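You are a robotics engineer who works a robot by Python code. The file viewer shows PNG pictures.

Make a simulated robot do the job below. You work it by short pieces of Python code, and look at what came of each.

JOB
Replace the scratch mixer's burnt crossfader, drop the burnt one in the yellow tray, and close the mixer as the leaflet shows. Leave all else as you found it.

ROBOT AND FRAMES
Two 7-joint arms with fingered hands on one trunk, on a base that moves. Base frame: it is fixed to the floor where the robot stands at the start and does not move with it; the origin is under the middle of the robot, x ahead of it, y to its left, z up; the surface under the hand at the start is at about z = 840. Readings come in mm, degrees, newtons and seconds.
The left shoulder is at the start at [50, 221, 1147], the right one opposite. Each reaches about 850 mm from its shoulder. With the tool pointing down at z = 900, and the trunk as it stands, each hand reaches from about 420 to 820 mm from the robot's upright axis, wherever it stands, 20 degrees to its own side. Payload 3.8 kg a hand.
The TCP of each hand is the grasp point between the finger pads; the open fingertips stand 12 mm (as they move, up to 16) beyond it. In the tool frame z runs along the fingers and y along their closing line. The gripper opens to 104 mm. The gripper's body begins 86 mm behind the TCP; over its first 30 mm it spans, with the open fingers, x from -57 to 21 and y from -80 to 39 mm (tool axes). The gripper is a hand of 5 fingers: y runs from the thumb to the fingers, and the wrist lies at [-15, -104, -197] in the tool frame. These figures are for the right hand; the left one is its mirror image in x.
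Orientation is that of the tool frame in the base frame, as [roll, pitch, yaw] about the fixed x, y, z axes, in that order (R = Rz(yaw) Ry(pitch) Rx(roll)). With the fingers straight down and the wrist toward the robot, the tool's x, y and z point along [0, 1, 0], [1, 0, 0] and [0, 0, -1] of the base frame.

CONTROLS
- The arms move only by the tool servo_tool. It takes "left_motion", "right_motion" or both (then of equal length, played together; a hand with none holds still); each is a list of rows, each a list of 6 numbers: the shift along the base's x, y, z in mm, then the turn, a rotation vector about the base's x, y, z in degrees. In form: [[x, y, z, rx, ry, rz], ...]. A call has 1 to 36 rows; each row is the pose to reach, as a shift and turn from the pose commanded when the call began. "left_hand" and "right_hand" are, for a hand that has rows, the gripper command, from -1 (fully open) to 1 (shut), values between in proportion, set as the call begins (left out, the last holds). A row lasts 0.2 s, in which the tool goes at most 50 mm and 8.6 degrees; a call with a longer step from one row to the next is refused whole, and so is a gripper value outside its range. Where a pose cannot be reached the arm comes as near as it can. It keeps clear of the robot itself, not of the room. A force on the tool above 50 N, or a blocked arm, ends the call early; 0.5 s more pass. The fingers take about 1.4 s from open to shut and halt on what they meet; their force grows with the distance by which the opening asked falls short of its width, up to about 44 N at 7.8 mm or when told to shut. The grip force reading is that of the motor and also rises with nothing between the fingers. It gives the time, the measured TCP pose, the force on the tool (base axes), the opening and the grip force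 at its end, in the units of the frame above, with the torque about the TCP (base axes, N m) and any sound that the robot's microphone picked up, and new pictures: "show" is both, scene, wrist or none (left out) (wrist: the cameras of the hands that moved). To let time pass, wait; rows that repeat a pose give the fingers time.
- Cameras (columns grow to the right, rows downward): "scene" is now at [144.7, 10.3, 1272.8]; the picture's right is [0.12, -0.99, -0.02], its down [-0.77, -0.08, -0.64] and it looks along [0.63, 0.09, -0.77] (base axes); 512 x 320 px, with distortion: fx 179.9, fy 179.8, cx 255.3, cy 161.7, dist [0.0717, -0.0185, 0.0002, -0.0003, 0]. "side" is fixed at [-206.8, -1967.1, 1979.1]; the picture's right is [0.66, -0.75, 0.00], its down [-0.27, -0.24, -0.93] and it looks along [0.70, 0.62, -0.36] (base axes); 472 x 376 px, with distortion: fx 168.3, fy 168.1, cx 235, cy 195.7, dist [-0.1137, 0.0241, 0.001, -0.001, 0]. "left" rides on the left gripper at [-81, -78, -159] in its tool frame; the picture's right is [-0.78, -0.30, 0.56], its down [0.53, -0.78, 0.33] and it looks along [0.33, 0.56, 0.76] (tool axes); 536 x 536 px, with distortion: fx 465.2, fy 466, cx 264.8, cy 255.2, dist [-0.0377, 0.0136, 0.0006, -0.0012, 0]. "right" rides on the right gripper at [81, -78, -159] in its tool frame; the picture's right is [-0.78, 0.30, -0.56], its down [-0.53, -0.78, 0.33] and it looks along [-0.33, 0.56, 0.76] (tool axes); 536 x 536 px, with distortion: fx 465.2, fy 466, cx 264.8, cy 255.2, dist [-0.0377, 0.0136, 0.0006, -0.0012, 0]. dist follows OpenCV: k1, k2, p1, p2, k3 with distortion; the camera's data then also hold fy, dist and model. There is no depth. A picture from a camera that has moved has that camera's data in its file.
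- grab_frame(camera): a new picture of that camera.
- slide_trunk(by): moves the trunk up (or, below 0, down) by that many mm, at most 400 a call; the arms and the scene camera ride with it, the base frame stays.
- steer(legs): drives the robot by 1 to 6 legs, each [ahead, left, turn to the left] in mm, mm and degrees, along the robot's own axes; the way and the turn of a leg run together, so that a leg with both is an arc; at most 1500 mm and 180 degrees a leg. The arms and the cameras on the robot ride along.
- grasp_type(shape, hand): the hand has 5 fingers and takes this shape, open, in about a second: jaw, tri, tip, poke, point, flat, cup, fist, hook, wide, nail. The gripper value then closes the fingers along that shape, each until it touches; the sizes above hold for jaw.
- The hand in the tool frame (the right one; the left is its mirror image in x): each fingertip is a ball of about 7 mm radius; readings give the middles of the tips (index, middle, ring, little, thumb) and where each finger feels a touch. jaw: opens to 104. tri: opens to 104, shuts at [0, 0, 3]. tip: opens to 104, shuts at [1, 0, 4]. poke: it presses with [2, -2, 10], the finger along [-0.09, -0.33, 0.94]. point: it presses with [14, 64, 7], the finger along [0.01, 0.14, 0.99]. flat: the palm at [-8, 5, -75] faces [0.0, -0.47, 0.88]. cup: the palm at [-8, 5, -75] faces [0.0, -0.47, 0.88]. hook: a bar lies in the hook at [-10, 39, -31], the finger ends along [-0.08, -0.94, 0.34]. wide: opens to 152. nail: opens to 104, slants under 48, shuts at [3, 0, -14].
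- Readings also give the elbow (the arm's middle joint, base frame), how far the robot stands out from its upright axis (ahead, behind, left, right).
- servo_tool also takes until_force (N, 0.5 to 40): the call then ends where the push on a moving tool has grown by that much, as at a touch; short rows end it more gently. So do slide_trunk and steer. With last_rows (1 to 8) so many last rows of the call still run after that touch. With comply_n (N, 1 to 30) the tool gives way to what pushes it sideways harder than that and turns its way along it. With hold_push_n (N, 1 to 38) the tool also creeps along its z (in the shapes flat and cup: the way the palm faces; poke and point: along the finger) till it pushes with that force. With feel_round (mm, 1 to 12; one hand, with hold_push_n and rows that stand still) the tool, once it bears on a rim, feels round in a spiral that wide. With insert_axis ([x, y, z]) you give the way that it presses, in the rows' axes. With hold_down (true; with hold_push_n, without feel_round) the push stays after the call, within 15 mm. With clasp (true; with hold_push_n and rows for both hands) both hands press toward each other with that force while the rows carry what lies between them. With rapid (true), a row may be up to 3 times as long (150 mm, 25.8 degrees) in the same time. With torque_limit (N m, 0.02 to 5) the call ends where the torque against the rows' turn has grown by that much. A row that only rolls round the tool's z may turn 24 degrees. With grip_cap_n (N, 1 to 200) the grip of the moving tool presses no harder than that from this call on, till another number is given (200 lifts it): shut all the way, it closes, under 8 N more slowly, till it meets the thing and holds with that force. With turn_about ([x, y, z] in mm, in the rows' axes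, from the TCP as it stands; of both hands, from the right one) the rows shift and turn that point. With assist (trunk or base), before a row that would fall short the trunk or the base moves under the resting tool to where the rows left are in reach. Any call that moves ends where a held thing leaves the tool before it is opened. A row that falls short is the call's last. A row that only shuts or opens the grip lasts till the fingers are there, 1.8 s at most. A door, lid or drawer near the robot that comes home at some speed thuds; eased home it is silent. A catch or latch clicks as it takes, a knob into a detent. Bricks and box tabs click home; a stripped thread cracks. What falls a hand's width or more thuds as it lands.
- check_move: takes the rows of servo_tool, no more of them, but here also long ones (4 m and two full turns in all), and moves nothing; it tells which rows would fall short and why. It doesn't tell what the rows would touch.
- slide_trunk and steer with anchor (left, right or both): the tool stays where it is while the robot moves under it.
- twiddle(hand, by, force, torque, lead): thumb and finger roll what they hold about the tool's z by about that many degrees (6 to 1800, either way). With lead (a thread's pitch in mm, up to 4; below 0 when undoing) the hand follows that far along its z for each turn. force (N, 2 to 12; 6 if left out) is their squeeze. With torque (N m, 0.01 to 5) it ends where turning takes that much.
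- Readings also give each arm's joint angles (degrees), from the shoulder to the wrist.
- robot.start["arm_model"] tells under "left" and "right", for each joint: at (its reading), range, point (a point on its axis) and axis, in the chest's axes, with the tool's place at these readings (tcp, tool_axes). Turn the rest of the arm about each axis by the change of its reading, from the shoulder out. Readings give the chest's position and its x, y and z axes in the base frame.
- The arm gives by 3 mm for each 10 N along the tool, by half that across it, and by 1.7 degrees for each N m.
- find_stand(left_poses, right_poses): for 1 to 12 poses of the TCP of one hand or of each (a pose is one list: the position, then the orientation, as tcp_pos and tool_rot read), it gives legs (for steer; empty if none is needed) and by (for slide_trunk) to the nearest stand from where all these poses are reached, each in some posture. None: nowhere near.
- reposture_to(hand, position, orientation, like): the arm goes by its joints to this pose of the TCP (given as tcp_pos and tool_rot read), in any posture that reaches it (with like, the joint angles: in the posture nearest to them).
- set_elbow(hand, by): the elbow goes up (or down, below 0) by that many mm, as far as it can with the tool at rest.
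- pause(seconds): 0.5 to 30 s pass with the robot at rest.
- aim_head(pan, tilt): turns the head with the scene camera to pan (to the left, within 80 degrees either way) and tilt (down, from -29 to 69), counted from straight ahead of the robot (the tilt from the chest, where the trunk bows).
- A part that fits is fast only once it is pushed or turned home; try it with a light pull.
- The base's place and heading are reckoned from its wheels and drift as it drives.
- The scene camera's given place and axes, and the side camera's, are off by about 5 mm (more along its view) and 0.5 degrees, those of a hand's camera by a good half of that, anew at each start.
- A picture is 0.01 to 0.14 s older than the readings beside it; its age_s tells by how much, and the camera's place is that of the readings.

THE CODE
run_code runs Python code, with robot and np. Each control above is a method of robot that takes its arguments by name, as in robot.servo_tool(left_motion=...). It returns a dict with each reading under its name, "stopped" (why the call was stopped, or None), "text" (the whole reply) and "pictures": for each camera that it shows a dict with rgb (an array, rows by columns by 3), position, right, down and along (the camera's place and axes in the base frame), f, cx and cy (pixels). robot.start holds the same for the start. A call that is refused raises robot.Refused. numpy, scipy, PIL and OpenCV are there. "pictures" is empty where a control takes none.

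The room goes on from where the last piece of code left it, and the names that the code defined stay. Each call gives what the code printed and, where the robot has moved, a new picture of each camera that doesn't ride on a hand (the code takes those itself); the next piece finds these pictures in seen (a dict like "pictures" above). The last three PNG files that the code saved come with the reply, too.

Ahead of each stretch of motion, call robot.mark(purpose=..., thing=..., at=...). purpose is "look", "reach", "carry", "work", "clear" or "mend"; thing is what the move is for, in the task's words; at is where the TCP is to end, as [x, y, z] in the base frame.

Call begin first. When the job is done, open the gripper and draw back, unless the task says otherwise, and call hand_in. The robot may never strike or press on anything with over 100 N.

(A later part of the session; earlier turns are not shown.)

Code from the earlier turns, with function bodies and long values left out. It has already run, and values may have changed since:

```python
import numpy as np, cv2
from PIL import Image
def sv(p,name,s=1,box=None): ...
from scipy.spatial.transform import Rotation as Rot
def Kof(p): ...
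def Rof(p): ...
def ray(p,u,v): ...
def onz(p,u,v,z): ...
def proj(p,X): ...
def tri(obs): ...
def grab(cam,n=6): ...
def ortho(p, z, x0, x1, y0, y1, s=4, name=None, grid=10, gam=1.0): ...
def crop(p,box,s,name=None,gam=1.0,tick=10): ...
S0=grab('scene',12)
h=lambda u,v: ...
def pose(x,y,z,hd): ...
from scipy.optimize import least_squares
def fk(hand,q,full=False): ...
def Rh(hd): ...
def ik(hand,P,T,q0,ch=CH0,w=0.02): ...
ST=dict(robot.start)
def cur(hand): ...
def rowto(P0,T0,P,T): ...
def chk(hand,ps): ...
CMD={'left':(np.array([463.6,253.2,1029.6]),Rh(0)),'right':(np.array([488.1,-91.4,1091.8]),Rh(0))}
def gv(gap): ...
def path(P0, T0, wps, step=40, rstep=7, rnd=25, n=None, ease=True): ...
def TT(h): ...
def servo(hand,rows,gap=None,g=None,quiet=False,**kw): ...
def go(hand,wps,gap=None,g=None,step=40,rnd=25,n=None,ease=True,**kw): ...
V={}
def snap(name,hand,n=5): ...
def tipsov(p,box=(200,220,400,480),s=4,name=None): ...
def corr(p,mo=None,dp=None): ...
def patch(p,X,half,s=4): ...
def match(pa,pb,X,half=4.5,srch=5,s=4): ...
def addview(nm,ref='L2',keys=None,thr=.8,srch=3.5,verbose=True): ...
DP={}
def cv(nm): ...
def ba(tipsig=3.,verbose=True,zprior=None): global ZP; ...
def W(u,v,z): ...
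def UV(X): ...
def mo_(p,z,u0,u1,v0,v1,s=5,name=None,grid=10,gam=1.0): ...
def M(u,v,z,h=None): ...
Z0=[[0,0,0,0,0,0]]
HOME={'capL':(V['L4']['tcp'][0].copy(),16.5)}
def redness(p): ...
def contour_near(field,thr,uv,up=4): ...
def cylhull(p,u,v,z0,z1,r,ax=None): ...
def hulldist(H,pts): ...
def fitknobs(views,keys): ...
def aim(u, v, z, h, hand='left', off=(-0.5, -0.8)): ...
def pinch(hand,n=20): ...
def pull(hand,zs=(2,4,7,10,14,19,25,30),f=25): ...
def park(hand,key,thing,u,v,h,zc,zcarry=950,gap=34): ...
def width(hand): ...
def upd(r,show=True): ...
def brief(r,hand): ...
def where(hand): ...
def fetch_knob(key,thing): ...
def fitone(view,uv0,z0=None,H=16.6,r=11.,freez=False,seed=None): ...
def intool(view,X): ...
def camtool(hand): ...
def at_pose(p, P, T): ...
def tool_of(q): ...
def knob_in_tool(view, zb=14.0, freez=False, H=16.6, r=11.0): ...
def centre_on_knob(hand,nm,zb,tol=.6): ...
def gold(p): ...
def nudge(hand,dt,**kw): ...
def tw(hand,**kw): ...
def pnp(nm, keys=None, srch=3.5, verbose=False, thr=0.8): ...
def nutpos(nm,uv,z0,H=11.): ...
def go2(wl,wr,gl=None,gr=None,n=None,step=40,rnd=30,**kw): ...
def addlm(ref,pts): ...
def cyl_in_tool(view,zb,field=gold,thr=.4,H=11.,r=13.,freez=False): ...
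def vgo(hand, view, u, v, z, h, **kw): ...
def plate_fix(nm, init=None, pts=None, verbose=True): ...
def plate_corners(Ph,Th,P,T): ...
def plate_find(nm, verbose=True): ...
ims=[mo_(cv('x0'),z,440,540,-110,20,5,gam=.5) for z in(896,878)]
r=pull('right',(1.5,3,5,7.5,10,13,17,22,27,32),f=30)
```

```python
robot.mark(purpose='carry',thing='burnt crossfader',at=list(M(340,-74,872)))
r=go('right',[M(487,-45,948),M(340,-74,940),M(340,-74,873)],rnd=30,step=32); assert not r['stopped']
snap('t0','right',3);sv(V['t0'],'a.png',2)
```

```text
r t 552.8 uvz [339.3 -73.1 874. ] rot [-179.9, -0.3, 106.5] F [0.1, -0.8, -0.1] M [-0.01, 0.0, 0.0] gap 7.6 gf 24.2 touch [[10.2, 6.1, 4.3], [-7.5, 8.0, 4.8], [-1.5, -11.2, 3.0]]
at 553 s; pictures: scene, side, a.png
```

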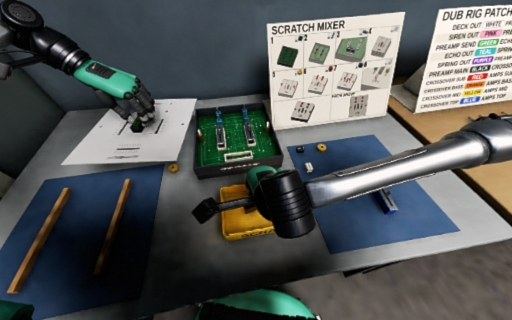

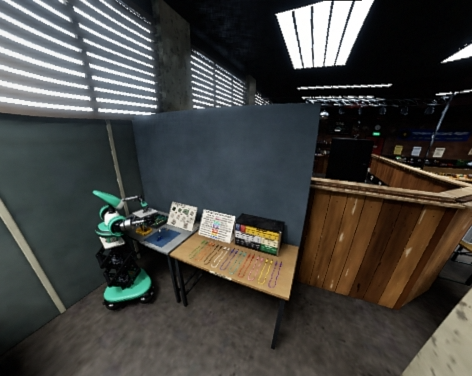

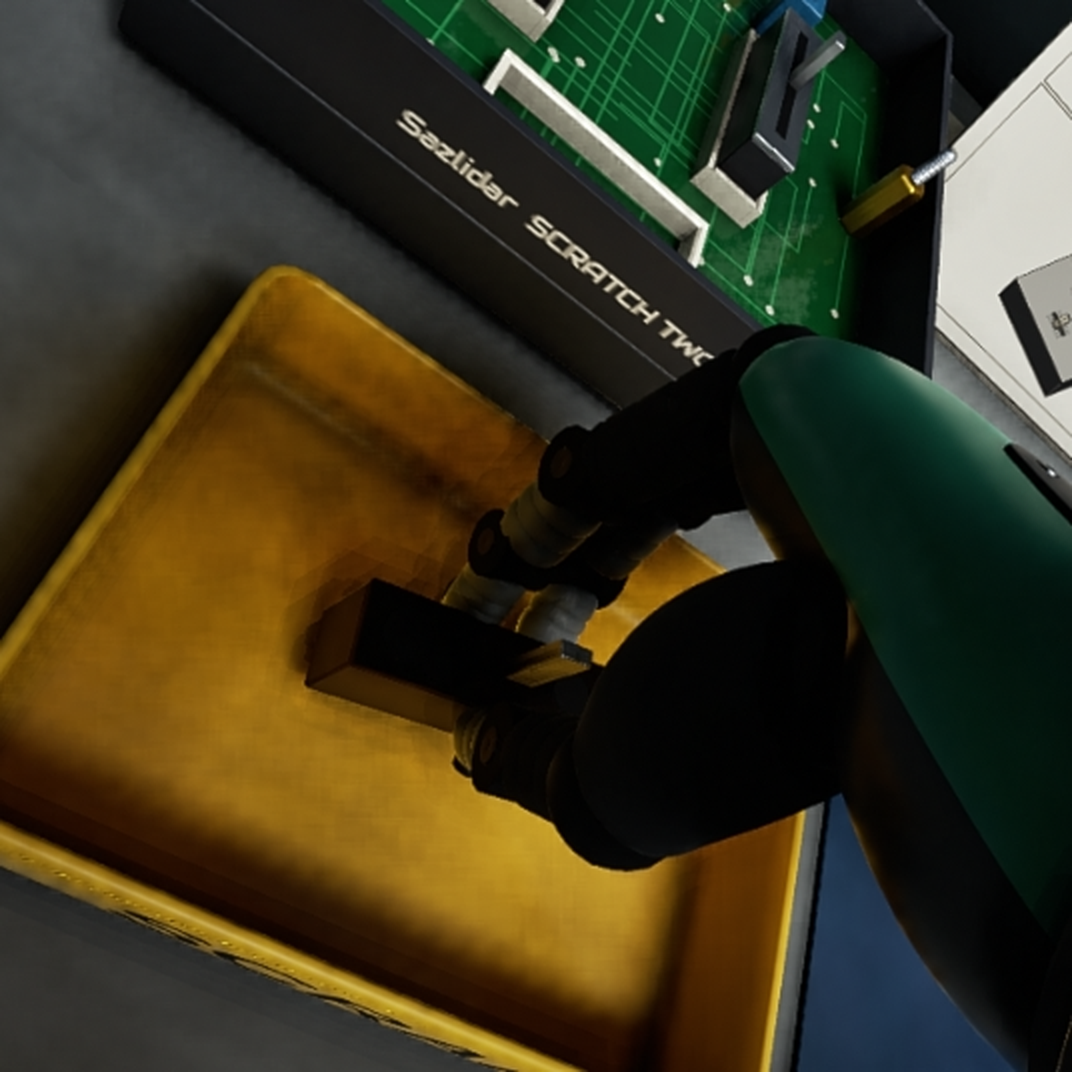

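```python
r=servo('right',Z0,gap=40)
snap('t1','right',3);sv(V['t1'],'a.png',1.5)
cs=[onz(S0,u,v,868) for u,v in((372.5,184),(380.3,183),(397,210),(388,210.5))]
print([UV(c).round(1) for c in cs])
c=UV(np.mean(cs,0));d=(cs[0]+cs[1]-cs[2]-cs[3])/2;print(c,np.degrees(np.arctan2(d[1],d[0])),np.linalg.norm(d))
print('mat corner by scene',UV(onz(S0,287,147.7,842)).round(1),'by hand cam',UV(onz(cv('Rw'),*h(180,412),842)).round(1))
for hd in(-74,-84):
    chk('right',[(*W(340,-74,950),16.7),(*W(305,-375,950),hd),(*W(305,-375,865),hd),(*W(305,-375,950),hd),(*W(487,-45,950),16.7),(*W(487,-45,893),16.7)])
```

```text
r t 554.5 uvz [338.5 -73.1 874.2] rot [-180.0, -0.3, 106.5] F [-0.13, 0.01, -0.17] M [-0.02, -0.04, 0.03] gap 40.7 gf 0.1 touch []
[array([ 343.9, -362.3,  868. ]), array([ 343.4, -382.6,  868. ]), array([ 271.2, -374.9,  868. ]), array([ 273.2, -354.9,  868. ])]
[ 307.90310742 -368.67530344  868.        ] 10.437172323013964 71.868525579486
mat corner by scene [ 531.9 -196.6  842. ] by hand cam [ 526.4 -203.9  842. ]
every row is in reach
right fingertips at the last pose, as now bent (base frame): [[504.0, 111.0, 889.0], [509.0, 94.0, 889.0], [481.0, 69.0, 950.0], [482.0, 58.0, 956.0], [453.0, 86.0, 890.0]]
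every row is in reach
right fingertips at the last pose, as now bent (base frame): [[504.0, 111.0, 889.0], [509.0, 94.0, 889.0], [481.0, 69.0, 950.0], [482.0, 58.0, 956.0], [453.0, 86.0, 890.0]]
at 554 s; pictures: scene, side, a.png
```

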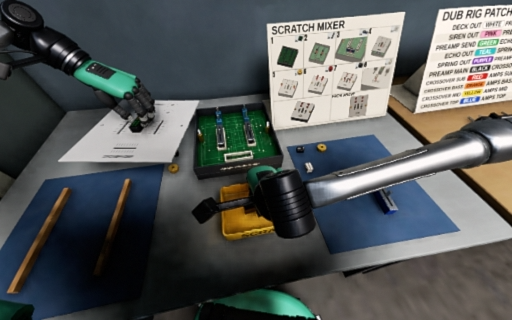

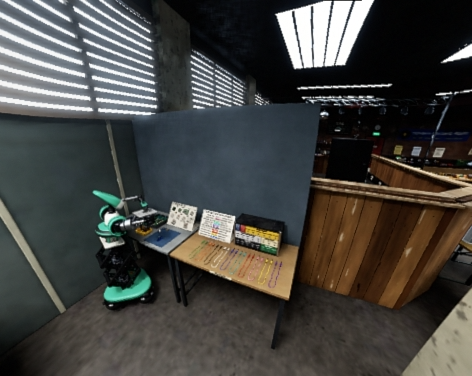

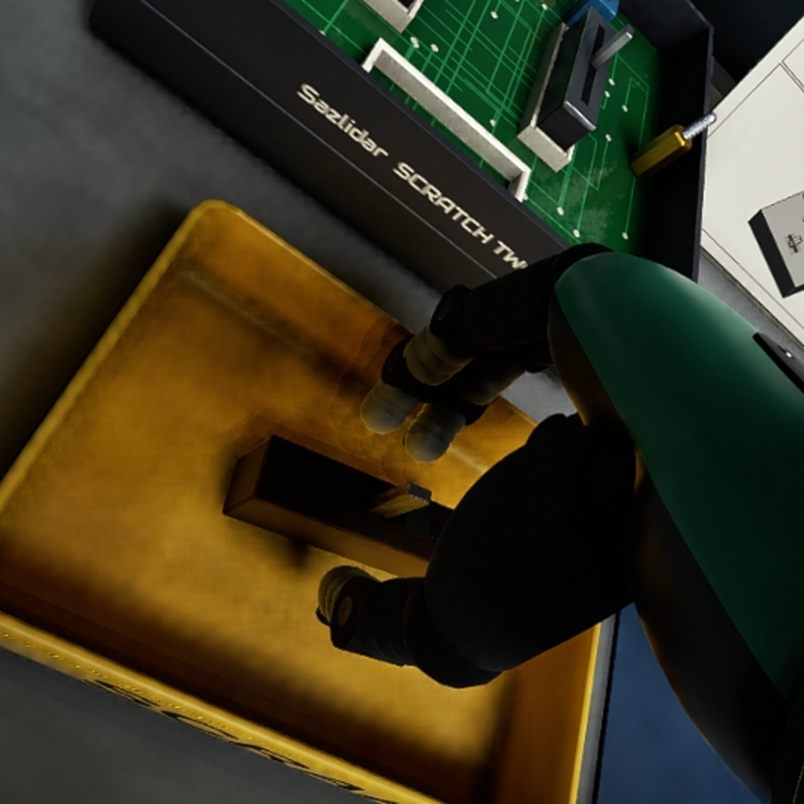

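```python
robot.mark(purpose='reach',thing='new crossfader',at=list(M(302.5,-376,866)))
r=go('right',[M(340,-74,935,16.7),M(302.5,-376,935,-79.6),M(302.5,-376,903,-79.6)],rnd=30,step=40,gap=32); assert not r['stopped']
print(ST['right_joint angles'])
snap('s0','right',4);sv(V['s0'],'a.png',2)
ims=[mo_(cv('s0'),868,255,350,-420,-335,7,gam=.6),crop(V['s0'],(120,250,320,440),3.5,gam=.6)]
Image.fromarray(np.hstack(ims)).save('b.png')
snap('pl7','left',2);plate_find('pl7')
```

```text
r t 559.2 uvz [ 301.5 -377.3  902.5] rot [179.9, -0.1, 10.3] F [0.0, 0.8, 0.0] M [0.01, 0.02, 0.02] gap 32.4 gf 0.1 touch []
[115.2, 59.7, -116.5, 130.0, -110.5, 107.2, -32.3]
pl7 25 marks, med 0.09 home tcp [571.78 -47.42 917.31] rot [179.5   -3.19  10.26]
at 559 s; pictures: scene, side, a.png, b.png
```

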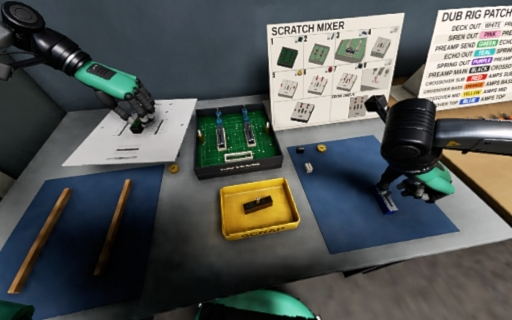

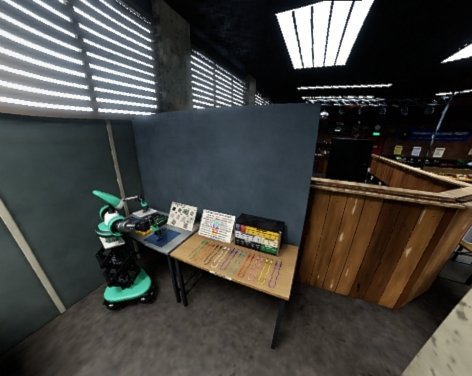

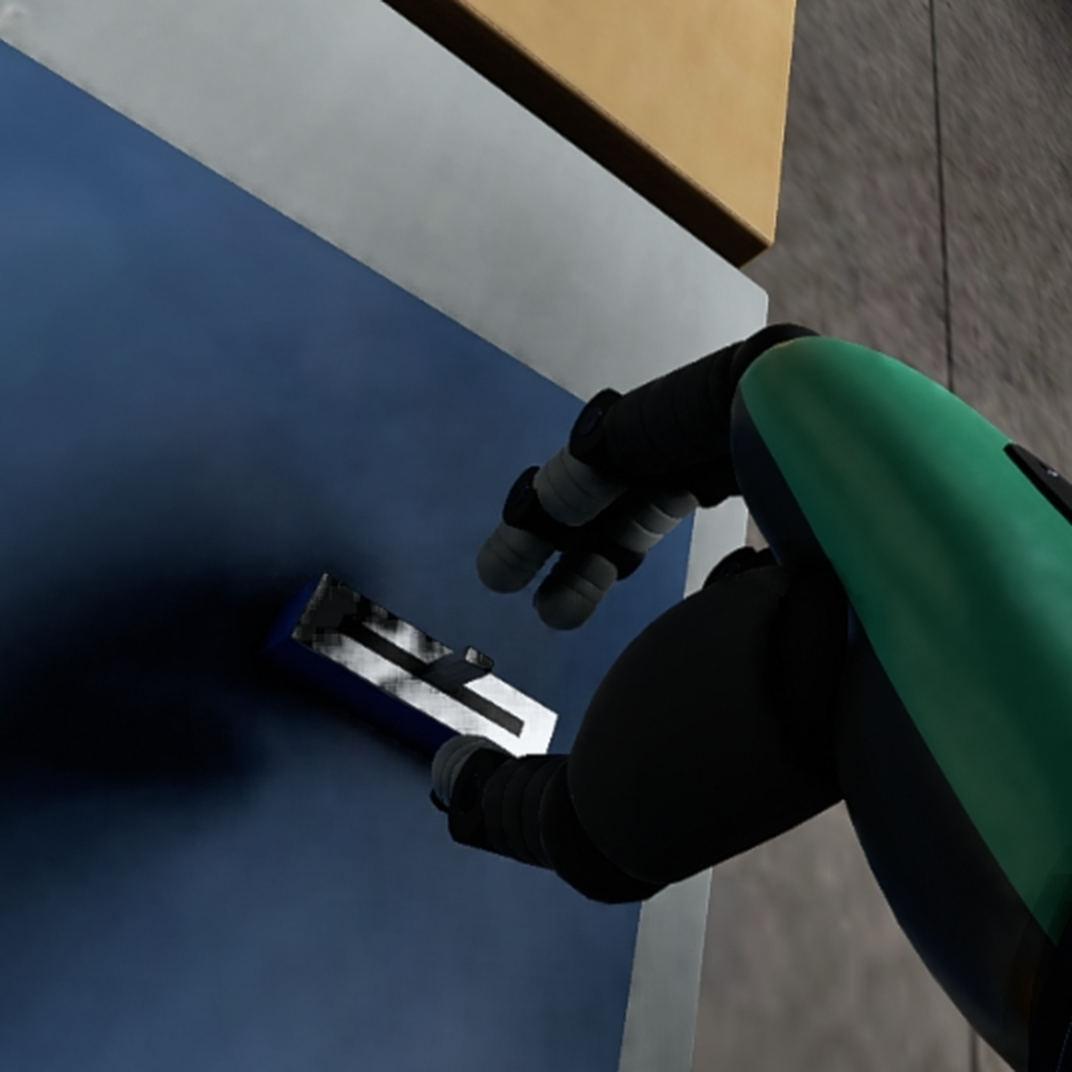

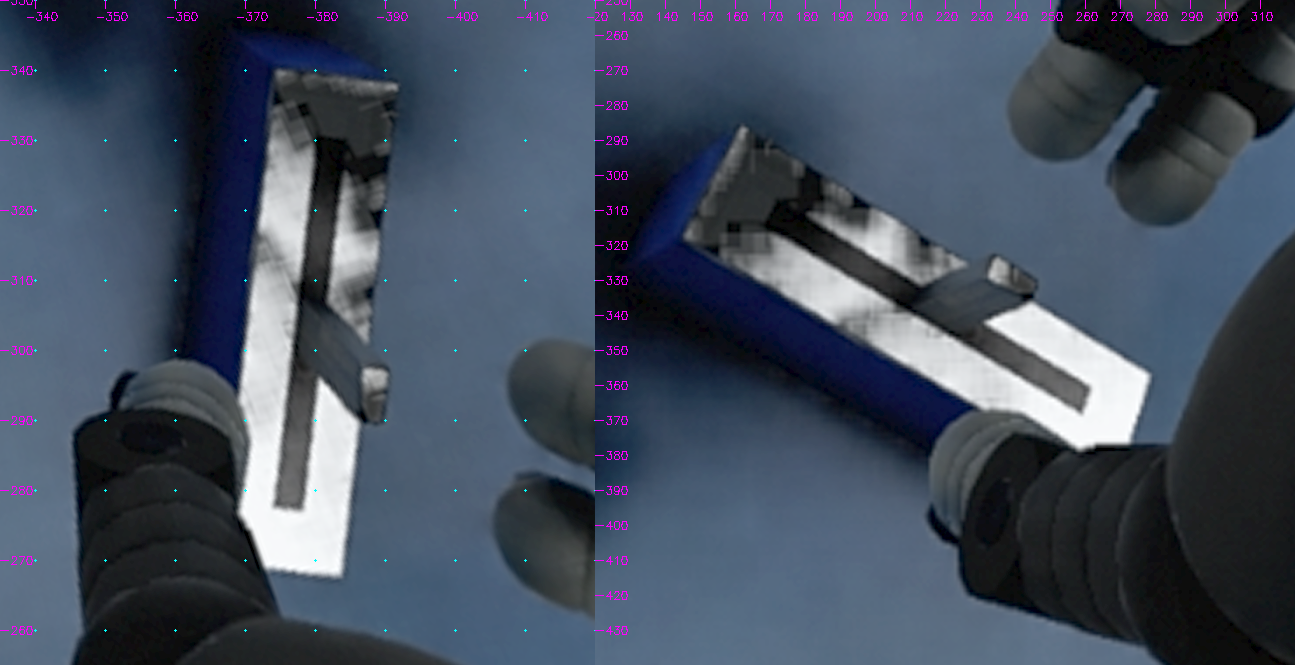

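```python
def toolcam(view): return at_pose(V[view],np.zeros(3),np.eye(3))
def fit_top(view,pts,z=None,L=71.6,Wd=17.8):
    # pts: {(sx,sy):(u,v)}; sx=+1 is the tool's +x end, sy=+1 the fingers' side; gives x,y,z,turn about tool z
    p=toolcam(view)
    def f(x):
        a=np.radians(x[3]);R=np.array([[np.cos(a),-np.sin(a)],[np.sin(a),np.cos(a)]])
        X=np.array([[*(x[:2]+R@np.array([sx*L/2,sy*Wd/2])),x[2] if z is None else z] for sx,sy in pts])
        return np.r_[(proj(p,X)-np.array(list(pts.values()))).ravel(),1e-3*x[2]]
    s=least_squares(f,[0,0,10.,0]);return s.x.round(2),np.abs(s.fun).max().round(2)
x,e=fit_top('s0',{(1,1):(161.8,286),(1,-1):(145,318.5),(-1,1):(278.2,356.7)});print(x,e)
print('burnt in x0',fit_top('x0',{(1,1):(158.5,296),(1,-1):(143.5,327.5),(-1,1):(276.3,363.7)}))
P0,T0=CMD['right'];d=T0@np.array([x[0],x[1]+0.5,0]);d[2]=-(x[2]+1.5)
r=go('right',[(*(P0+d*[1,1,.35]),T0@Rot.from_rotvec([0,0,np.radians(x[3])]).as_matrix()),(*(P0+d),T0@Rot.from_rotvec([0,0,np.radians(x[3])]).as_matrix())],step=14,rnd=5); assert not r['stopped']
snap('s1','right',3)
robot.mark(purpose='carry',thing='new crossfader',at=list(M(486.3,-44.7,894)))
r=pinch('right',20);snap('s2','right',3)
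Image.fromarray(np.hstack([crop(V[k],(130,230,330,420),4.5,gam=.6) for k in('s1','s2')])).save('a.png')
```

```text
[ 1.6   2.92 36.18  0.1 ] 0.14
burnt in x0 (array([-0.1 , -0.12, 38.97, -0.48]), np.float64(0.74))
r t 560.5 uvz [ 302.4 -380.1  866. ] rot [180.0, -0.1, 10.5] F [-0.5, -0.2, 0.0] M [0.0, -0.04, -0.03] gap 32.4 gf 0.0 touch []
r t 561.8 uvz [ 302.6 -380.   866. ] rot [180.0, -0.1, 10.5] F [-0.04, 0.0, 0.33] M [-0.02, 0.03, -0.01] gap 15.3 gf 20.2 touch [[8.9, 9.0, 4.0], [-7.8, 7.8, 4.1], [-0.2, -9.6, 2.7]]
at 562 s; pictures: scene, side, a.png
```

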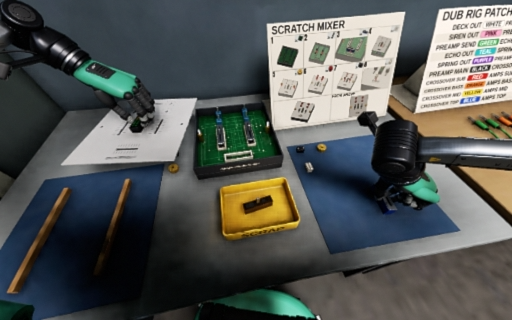

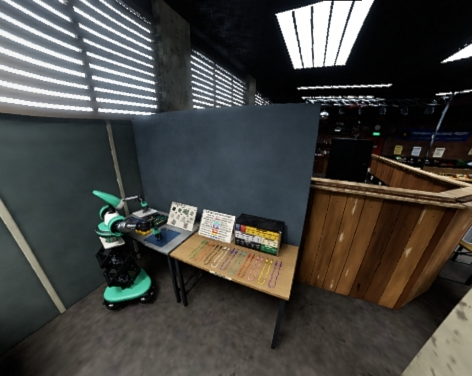

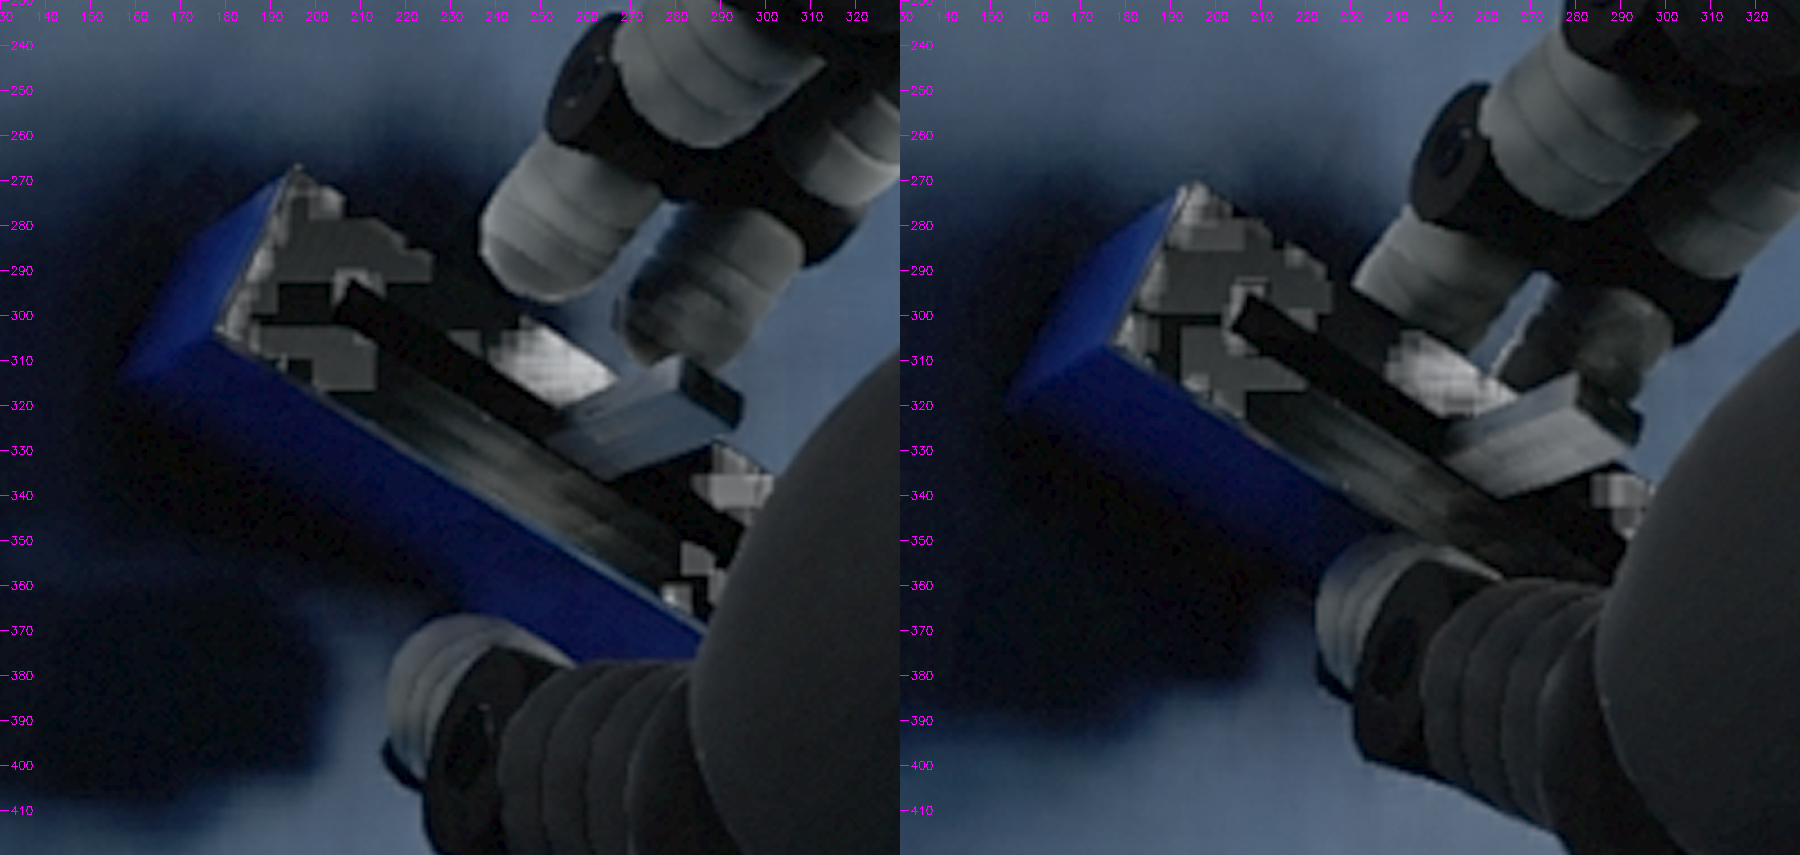

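```python
P=UV(CMD['right'][0])
r=go('right',[M(P[0],P[1],925),M(440,-150,950,-10),M(487,-45.2,950,16.7),M(487,-45.2,908,16.7)],rnd=30,step=36); assert not r['stopped']
snap('s3','right',4)
Image.fromarray(np.hstack([crop(V[k],(120,240,320,420),4.5,gam=.6) for k in('s3','x3')])).save('a.png')
snap('pl8','left',2);plate_find('pl8');crop(V['pl8'],(130,0,340,170),5,'b.png',gam=.6)
```

```text
r t 566.5 uvz [486.5 -45.  909.1] rot [179.6, -0.1, 106.5] F [0.2, 0.7, -0.3] M [-0.01, 0.0, -0.02] gap 13.0 gf 19.9 touch [[9.7, 9.1, 3.6], [-8.4, 8.3, 3.7], [-0.1, -9.8, 2.6]]
pl8 26 marks, med 0.11 home tcp [571.61 -47.28 917.37] rot [179.3   -3.34  11.55]
at 566 s; pictures: scene, side, a.png, b.png
```

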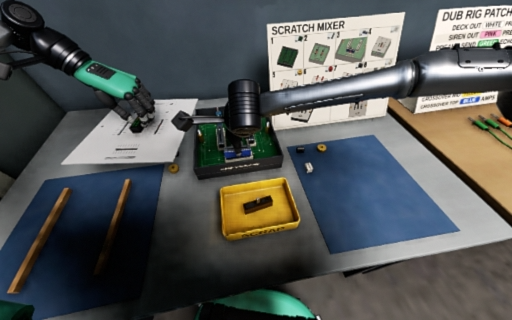

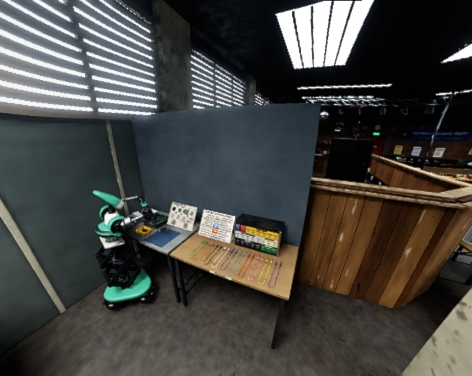

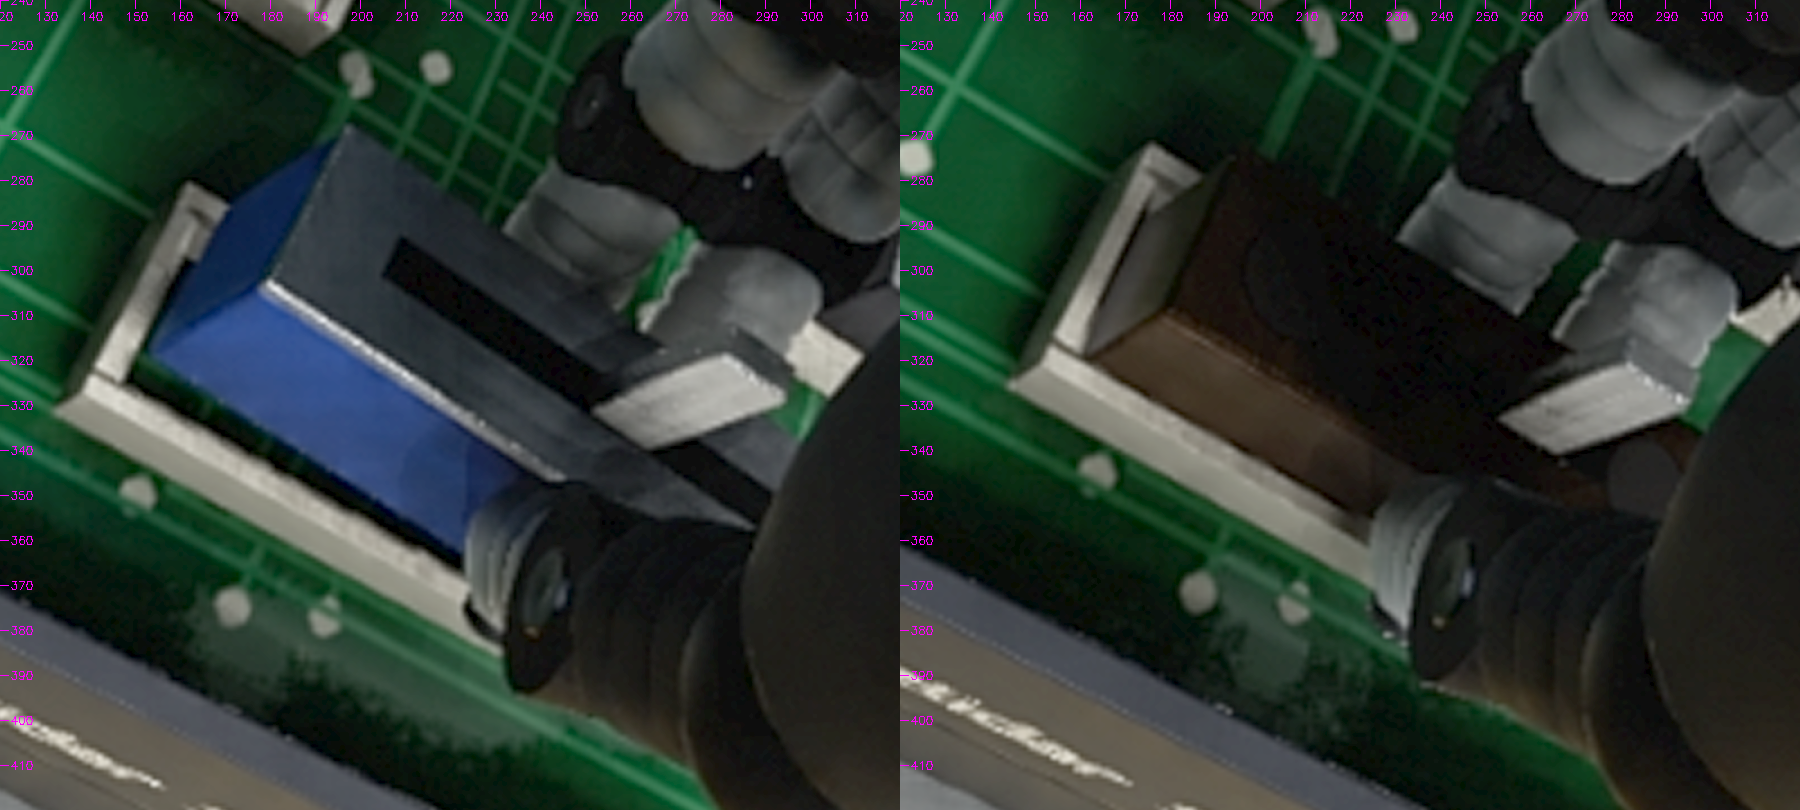

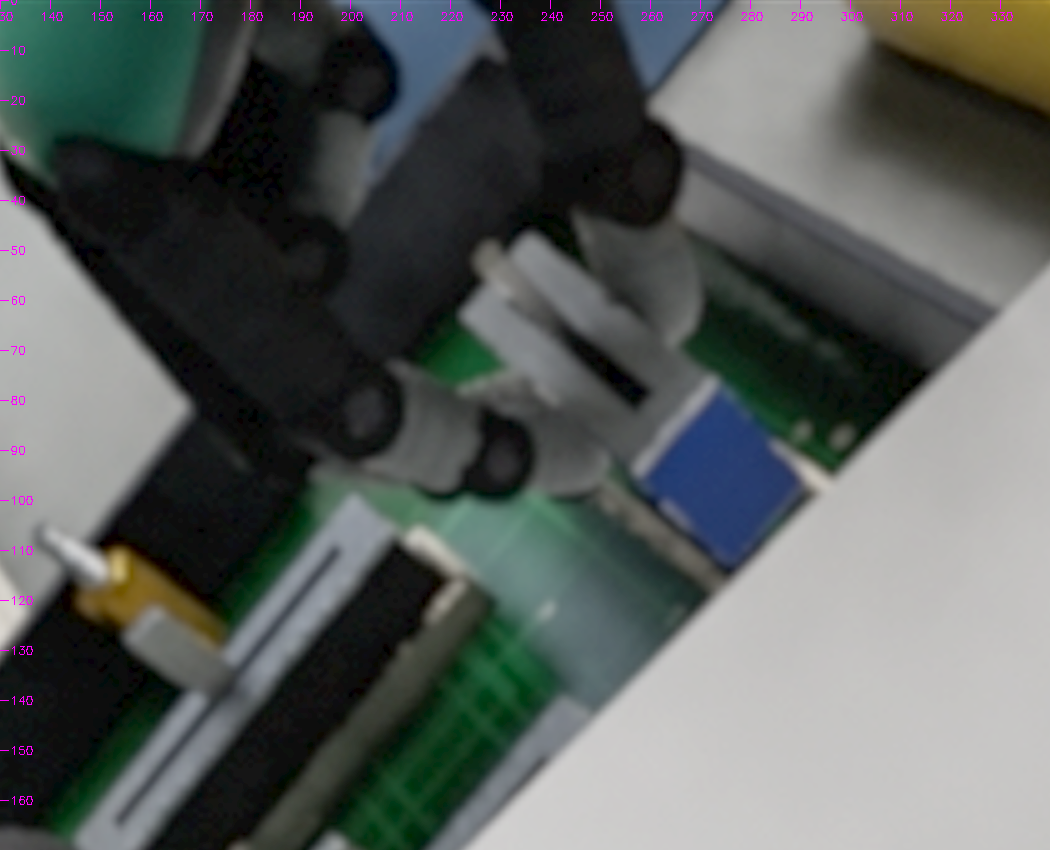

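```python
ZB=870.
def board_fix(nm,ref='x3',verbose=True,srch=4):
    pa=cv(ref);base=corr(V[nm]);sd=np.array([1.5,1.5,1.5,.1,.1,.1]);d=np.zeros(6)
    if 'BD' not in globals() or ref not in BD:
        g=cv2.cvtColor(np.ascontiguousarray(pa['rgb']),cv2.COLOR_RGB2GRAY);I=pa['rgb'].astype(int)
        mask=((I[...,1]>I[...,0]+12)&(I[...,1]>I[...,2]+4)).astype(np.uint8);mask=cv2.erode(cv2.morphologyEx(mask,cv2.MORPH_CLOSE,np.ones((13,13),np.uint8)),np.ones((21,21),np.uint8));mask[:,345:]=0
        c=cv2.goodFeaturesToTrack(g,40,.02,14,mask=mask)[:,0]
        globals().setdefault('BD',{})[ref]=[onz(pa,*u,ZB) for u in c]
    for it in range(2):
        ob=[(X,m[1]) for X in BD[ref] for m in[match(pa,corr(V[nm],dp=d),X,srch=srch)] if m and m[0]>.88]
        X=np.array([o[0] for o in ob]);uv=np.array([o[1] for o in ob])
        s=least_squares(lambda d:np.r_[((proj(corr(V[nm],dp=d),X)-uv)/.3).ravel(),d/sd],d,loss='cauchy',f_scale=1.5);d=s.x
    DP[nm]=d;P,T=tool_of(cv(nm))
    if verbose:print(nm,len(ob),'marks med',(np.median(abs(s.fun))*.3).round(2),'tcp',UV(P).round(2),Rot.from_matrix(T).as_euler('xyz',degrees=True).round(2))
    return P,T
def fit_fader(view,pts,lines=()):
    # fader frame: x along (left), y to the far side, z down; origin the middle of the top
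    p=cv(view);L,Wd,H=35.8,8.9,26.
    M3={'TFL':(L,Wd,0),'TNL':(L,-Wd,0),'BNL':(L,-Wd,H),'TNR':(-L,-Wd,0),'BNR':(-L,-Wd,H),'TFR':(-L,Wd,0),'sBL':(4,-1.7,0),'sBR':(-4,-1.7,0),'sTL':(4,-1.7,-19),'sTR':(-4,-1.7,-19)}
    P0,T0=tool_of(p)
    def pose(x): return P0+x[:3],Rot.from_rotvec(np.radians(x[3:])).as_matrix()@Rh(16.7)
    def f(x):
        P,T=pose(x);g=lambda k:proj(p,P+T@np.array(M3[k]))[0]
        e=[g(k)-np.array(uv) for k,uv in pts.items()]
        for a,b,uv in lines:
            A,B_=g(a),g(b);t=(B_-A)/np.linalg.norm(B_-A);q=np.array(uv)-A;e.append([t[0]*q[1]-t[1]*q[0]])
        return np.r_[np.concatenate(e)/.5,x[3:5]/1.5,(x[2]-1.8)/.7]
    s=least_squares(f,np.array([0,0,2,0,0,0.]));P,T=pose(s.x)
    print(view,'top mid',UV(P).round(2),'bottom mid',UV(P+T@np.array([0,0,H])).round(2),'rotvec uvz',UV(s.x[3:]).round(2),'res',(s.fun*.5).round(1));return P,T
print(UV(tool_of(cv('x3'))[0]));board_fix('x2');board_fix('s3')
Fo=fit_fader('x3',{'TFL':(194.5,272.5),'TNL':(178.5,308.5),'sBL':(253,333),'sBR':(265.5,341),'sTL':(281,321),'sTR':(294.5,329.5)},[('TNL','TNR',(225,337)),('TFL','TFR',(268,319))])
Fn=fit_fader('s3',{'TFL':(197,267.3),'TNL':(177.7,303.5),'BNL':(153,319.3),'sBL':(251.8,331.3),'sBR':(264,339.7),'sTL':(281.5,318.5),'sTR':(294.5,327.5)},[('TNL','TNR',(244,346.5)),('BNL','BNR',(223,363))])
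ims=[mo_(cv('s3'),879,460,510,-70,10,10,gam=.6),mo_(cv('x4'),879,460,510,-90,-10,10,gam=.6)]
board_fix('x4');ims[1]=mo_(cv('x4'),879,460,510,-90,10,10,gam=.6)
Image.fromarray(np.hstack(ims)).save('a.png')
```

```text
[486.4913968  -44.95505877 893.87575867]
x2 28 marks med 0.03 tcp [486.63 -44.84 894.43] [-179.83   -0.32  106.39]
s3 28 marks med 0.03 tcp [485.75 -45.17 909.13] [179.76  -0.1  106.55]
x3 top mid [483.59 -44.24 897.31] bottom mid [481.83 -43.7  871.38] rotvec uvz [1.23 3.87 0.64] res [ 0.8 -0.2  1.   1.2 -2.2 -0.1  0.4  0.9 -1.7 -0.8  0.6  0.6  0.8  1.
  0.   1.4  1.2]
s3 top mid [483.57 -43.81 913.  ] bottom mid [482.91 -43.35 887.02] rotvec uvz [ 1.01  1.48 -1.42] res [ 0.6 -0.2  1.9  0.1 -1.   1.  -1.1 -1.3  1.5 -0.  -2.7  0.  -0.1  1.7
  1.7 -0.3  0.2  0.6  1.5]
x4 27 marks med 0.03 tcp [486.25 -45.42 925.52] [-179.88   -0.34  106.41]
at 566 s; pictures: a.png
```

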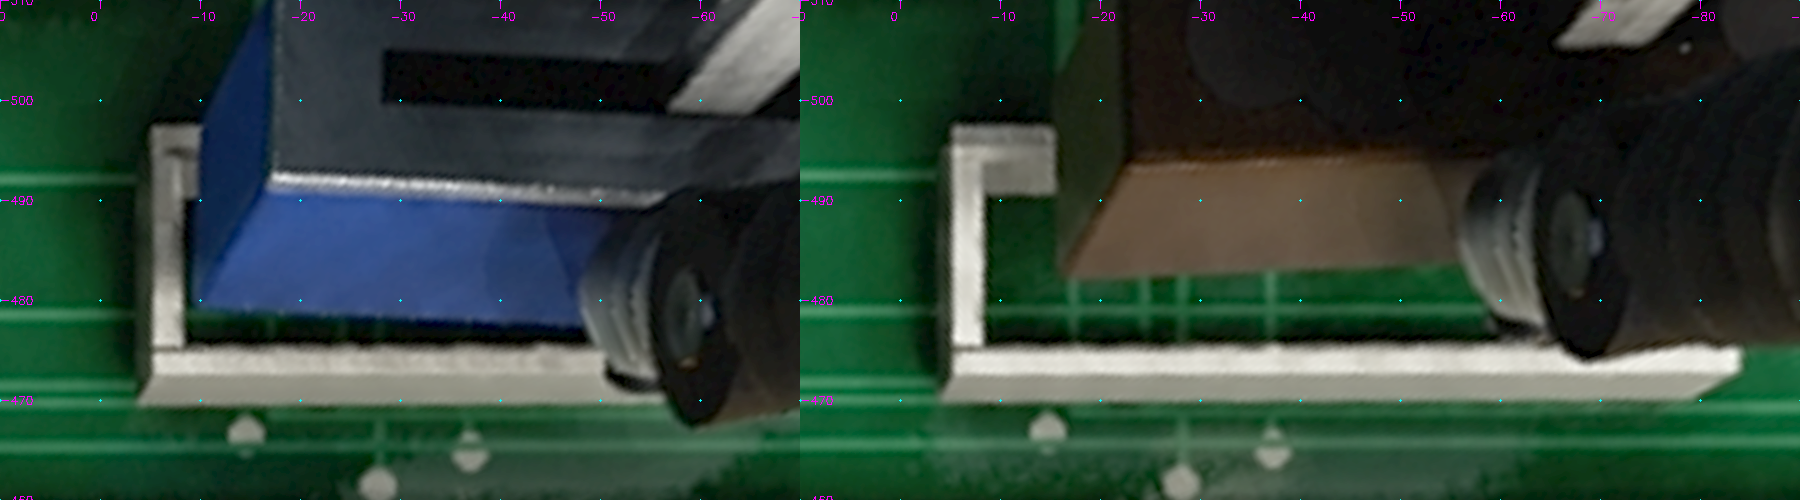

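```python
def adj(hand,du=0,dv=0,dz=0,yaw=0,n=1,**kw):
    d=W(du,dv,dz);return servo(hand,[[d[0]*i/n,d[1]*i/n,d[2]*i/n,0,0,yaw*i/n] for i in range(1,n+1)],**kw)
r=adj('right',.9,.4,-4.5,3.0,n=2)
snap('s4','right',4);board_fix('s4')
mo_(cv('s4'),879,460,510,-70,10,14,'a.png',gam=.6)
```

```text
r t 567.2 uvz [486.1 -44.3 903.6] rot [179.8, -0.1, 109.6] F [0.9, 0.4, -0.2] M [0.02, -0.01, -0.03] gap 13.0 gf 20.4 touch [[8.8, 8.7, 3.3], [-9.1, 8.5, 4.3], [0.6, -10.3, 3.6]]
s4 28 marks med 0.05 tcp [486.67 -45.12 903.84] [179.91  -0.08 109.47]
at 567 s; pictures: scene, side, a.png
```

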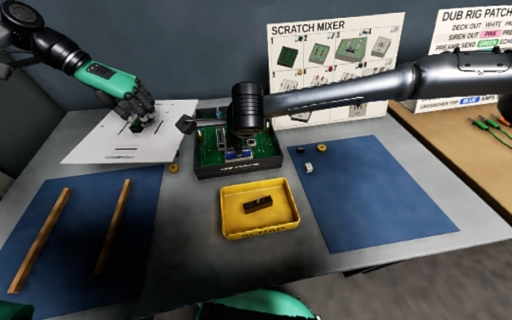

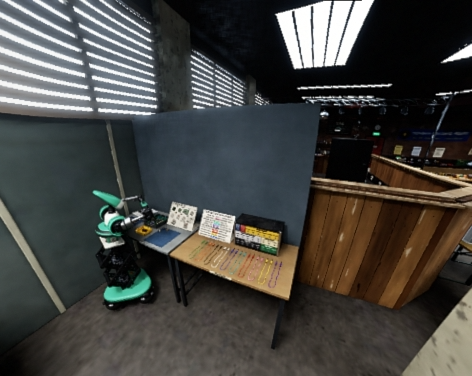

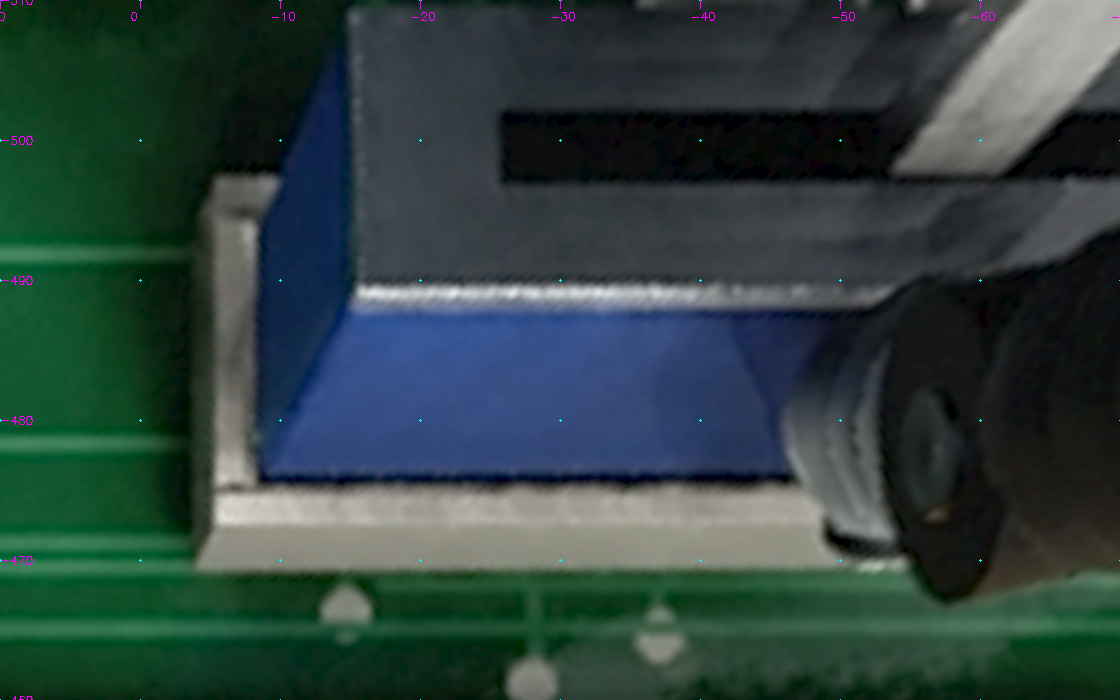

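```python
robot.mark(purpose='work',thing='new crossfader',at=list(M(487,-45.3,893.5)))
d=W(.3,-.3,0)
r=servo('right',[[d[0],d[1],-z,0,0,0] for z in np.arange(1,14,1.0)],until_force=5)
snap('s5','right',4);board_fix('s5')
mo_(cv('s5'),879,460,510,-70,10,14,'a.png',gam=.6)
```

```text
r t 569.9 uvz [485.8 -46.9 896.8] rot [179.7, -0.2, 109.5] F [1.3, -0.9, 1.4] M [0.08, 0.01, -0.05] gap 13.4 gf 20.0 touch [[8.8, 9.7, 3.5], [-9.5, 8.2, 3.8], [-0.2, -10.2, 1.3]]
   > stopped in row 11 (right hand): the force on the tool changed by as much as was asked; the commanded pose now lies on the row's line, as far along as the tool got
s5 28 marks med 0.04 tcp [487.07 -46.64 897.63] [179.76  -0.24 109.38]
at 570 s; pictures: scene, side, a.png
```

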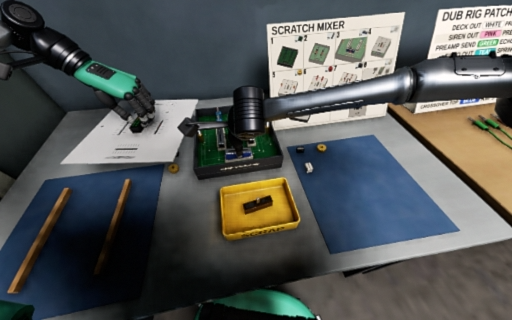

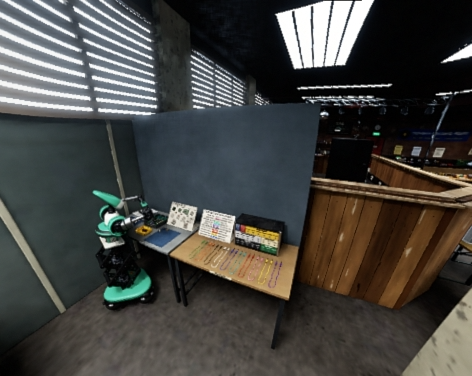

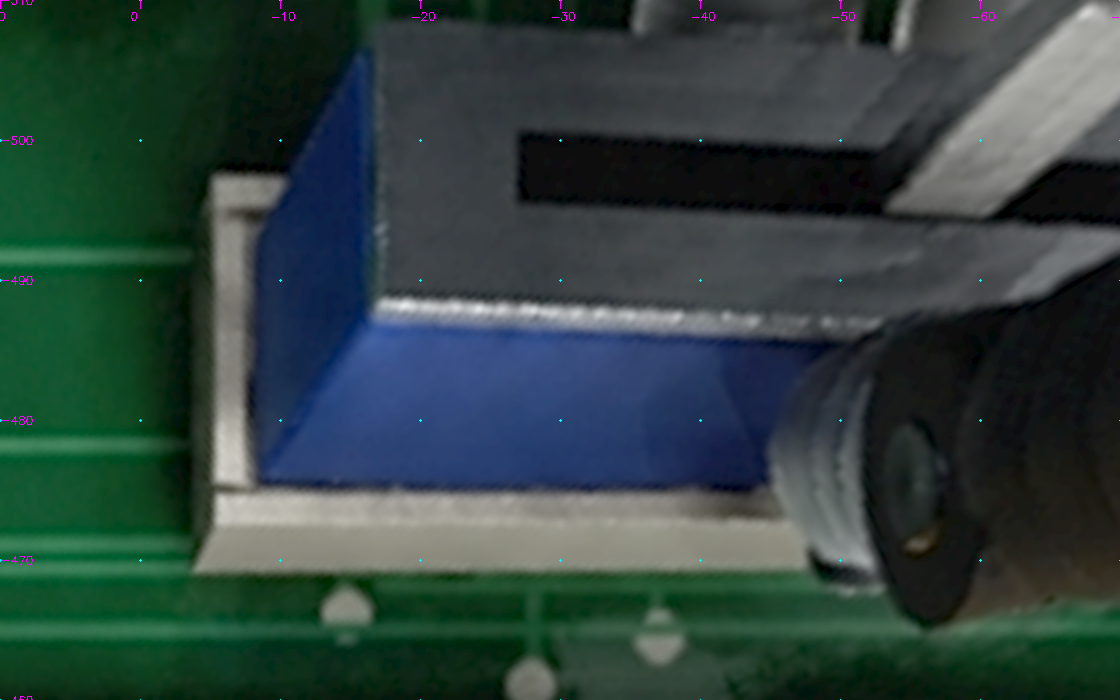

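```python
robot.mark(purpose='mend',thing='new crossfader',at=list(M(487,-46.5,893.5)))
r=adj('right',0,-1.2,0.8,0,n=2)
snap('s6','right',3);board_fix('s6')
r=servo('right',[[0,0,-z,0,0,0] for z in np.arange(1,9,1.0)],until_force=5)
snap('s7','right',3);board_fix('s7')
Image.fromarray(np.vstack([mo_(cv(k),879,465,510,-70,10,12,gam=.6) for k in('s6','s7')])).save('a.png')
```

```text
r t 570.4 uvz [486.5 -46.1 898.9] rot [179.7, -0.2, 109.3] F [0.9, -0.7, 1.5] M [0.03, -0.02, -0.03] gap 13.4 gf 20.0 touch [[8.4, 9.2, 2.3], [-8.8, 7.3, 4.1], [0.3, -9.9, 2.1]]
s6 28 marks med 0.04 tcp [486.94 -46.48 898.24] [179.79  -0.24 109.37]
r t 572.8 uvz [487.6 -46.2 893. ] rot [179.8, -0.2, 109.5] F [-0.8, 1.4, 1.4] M [0.01, -0.03, 0.02] gap 13.5 gf 19.8 touch [[8.5, 8.7, 3.1], [-8.9, 8.0, 3.8], [0.2, -9.9, 1.7]]
   > stopped in row 8 (right hand): the force on the tool changed by as much as was asked; the commanded pose now lies on the row's line, as far along as the tool got
s7 28 marks med 0.03 tcp [487.31 -46.5  893.02] [179.85  -0.07 109.45]
at 573 s; pictures: scene, side, a.png
```

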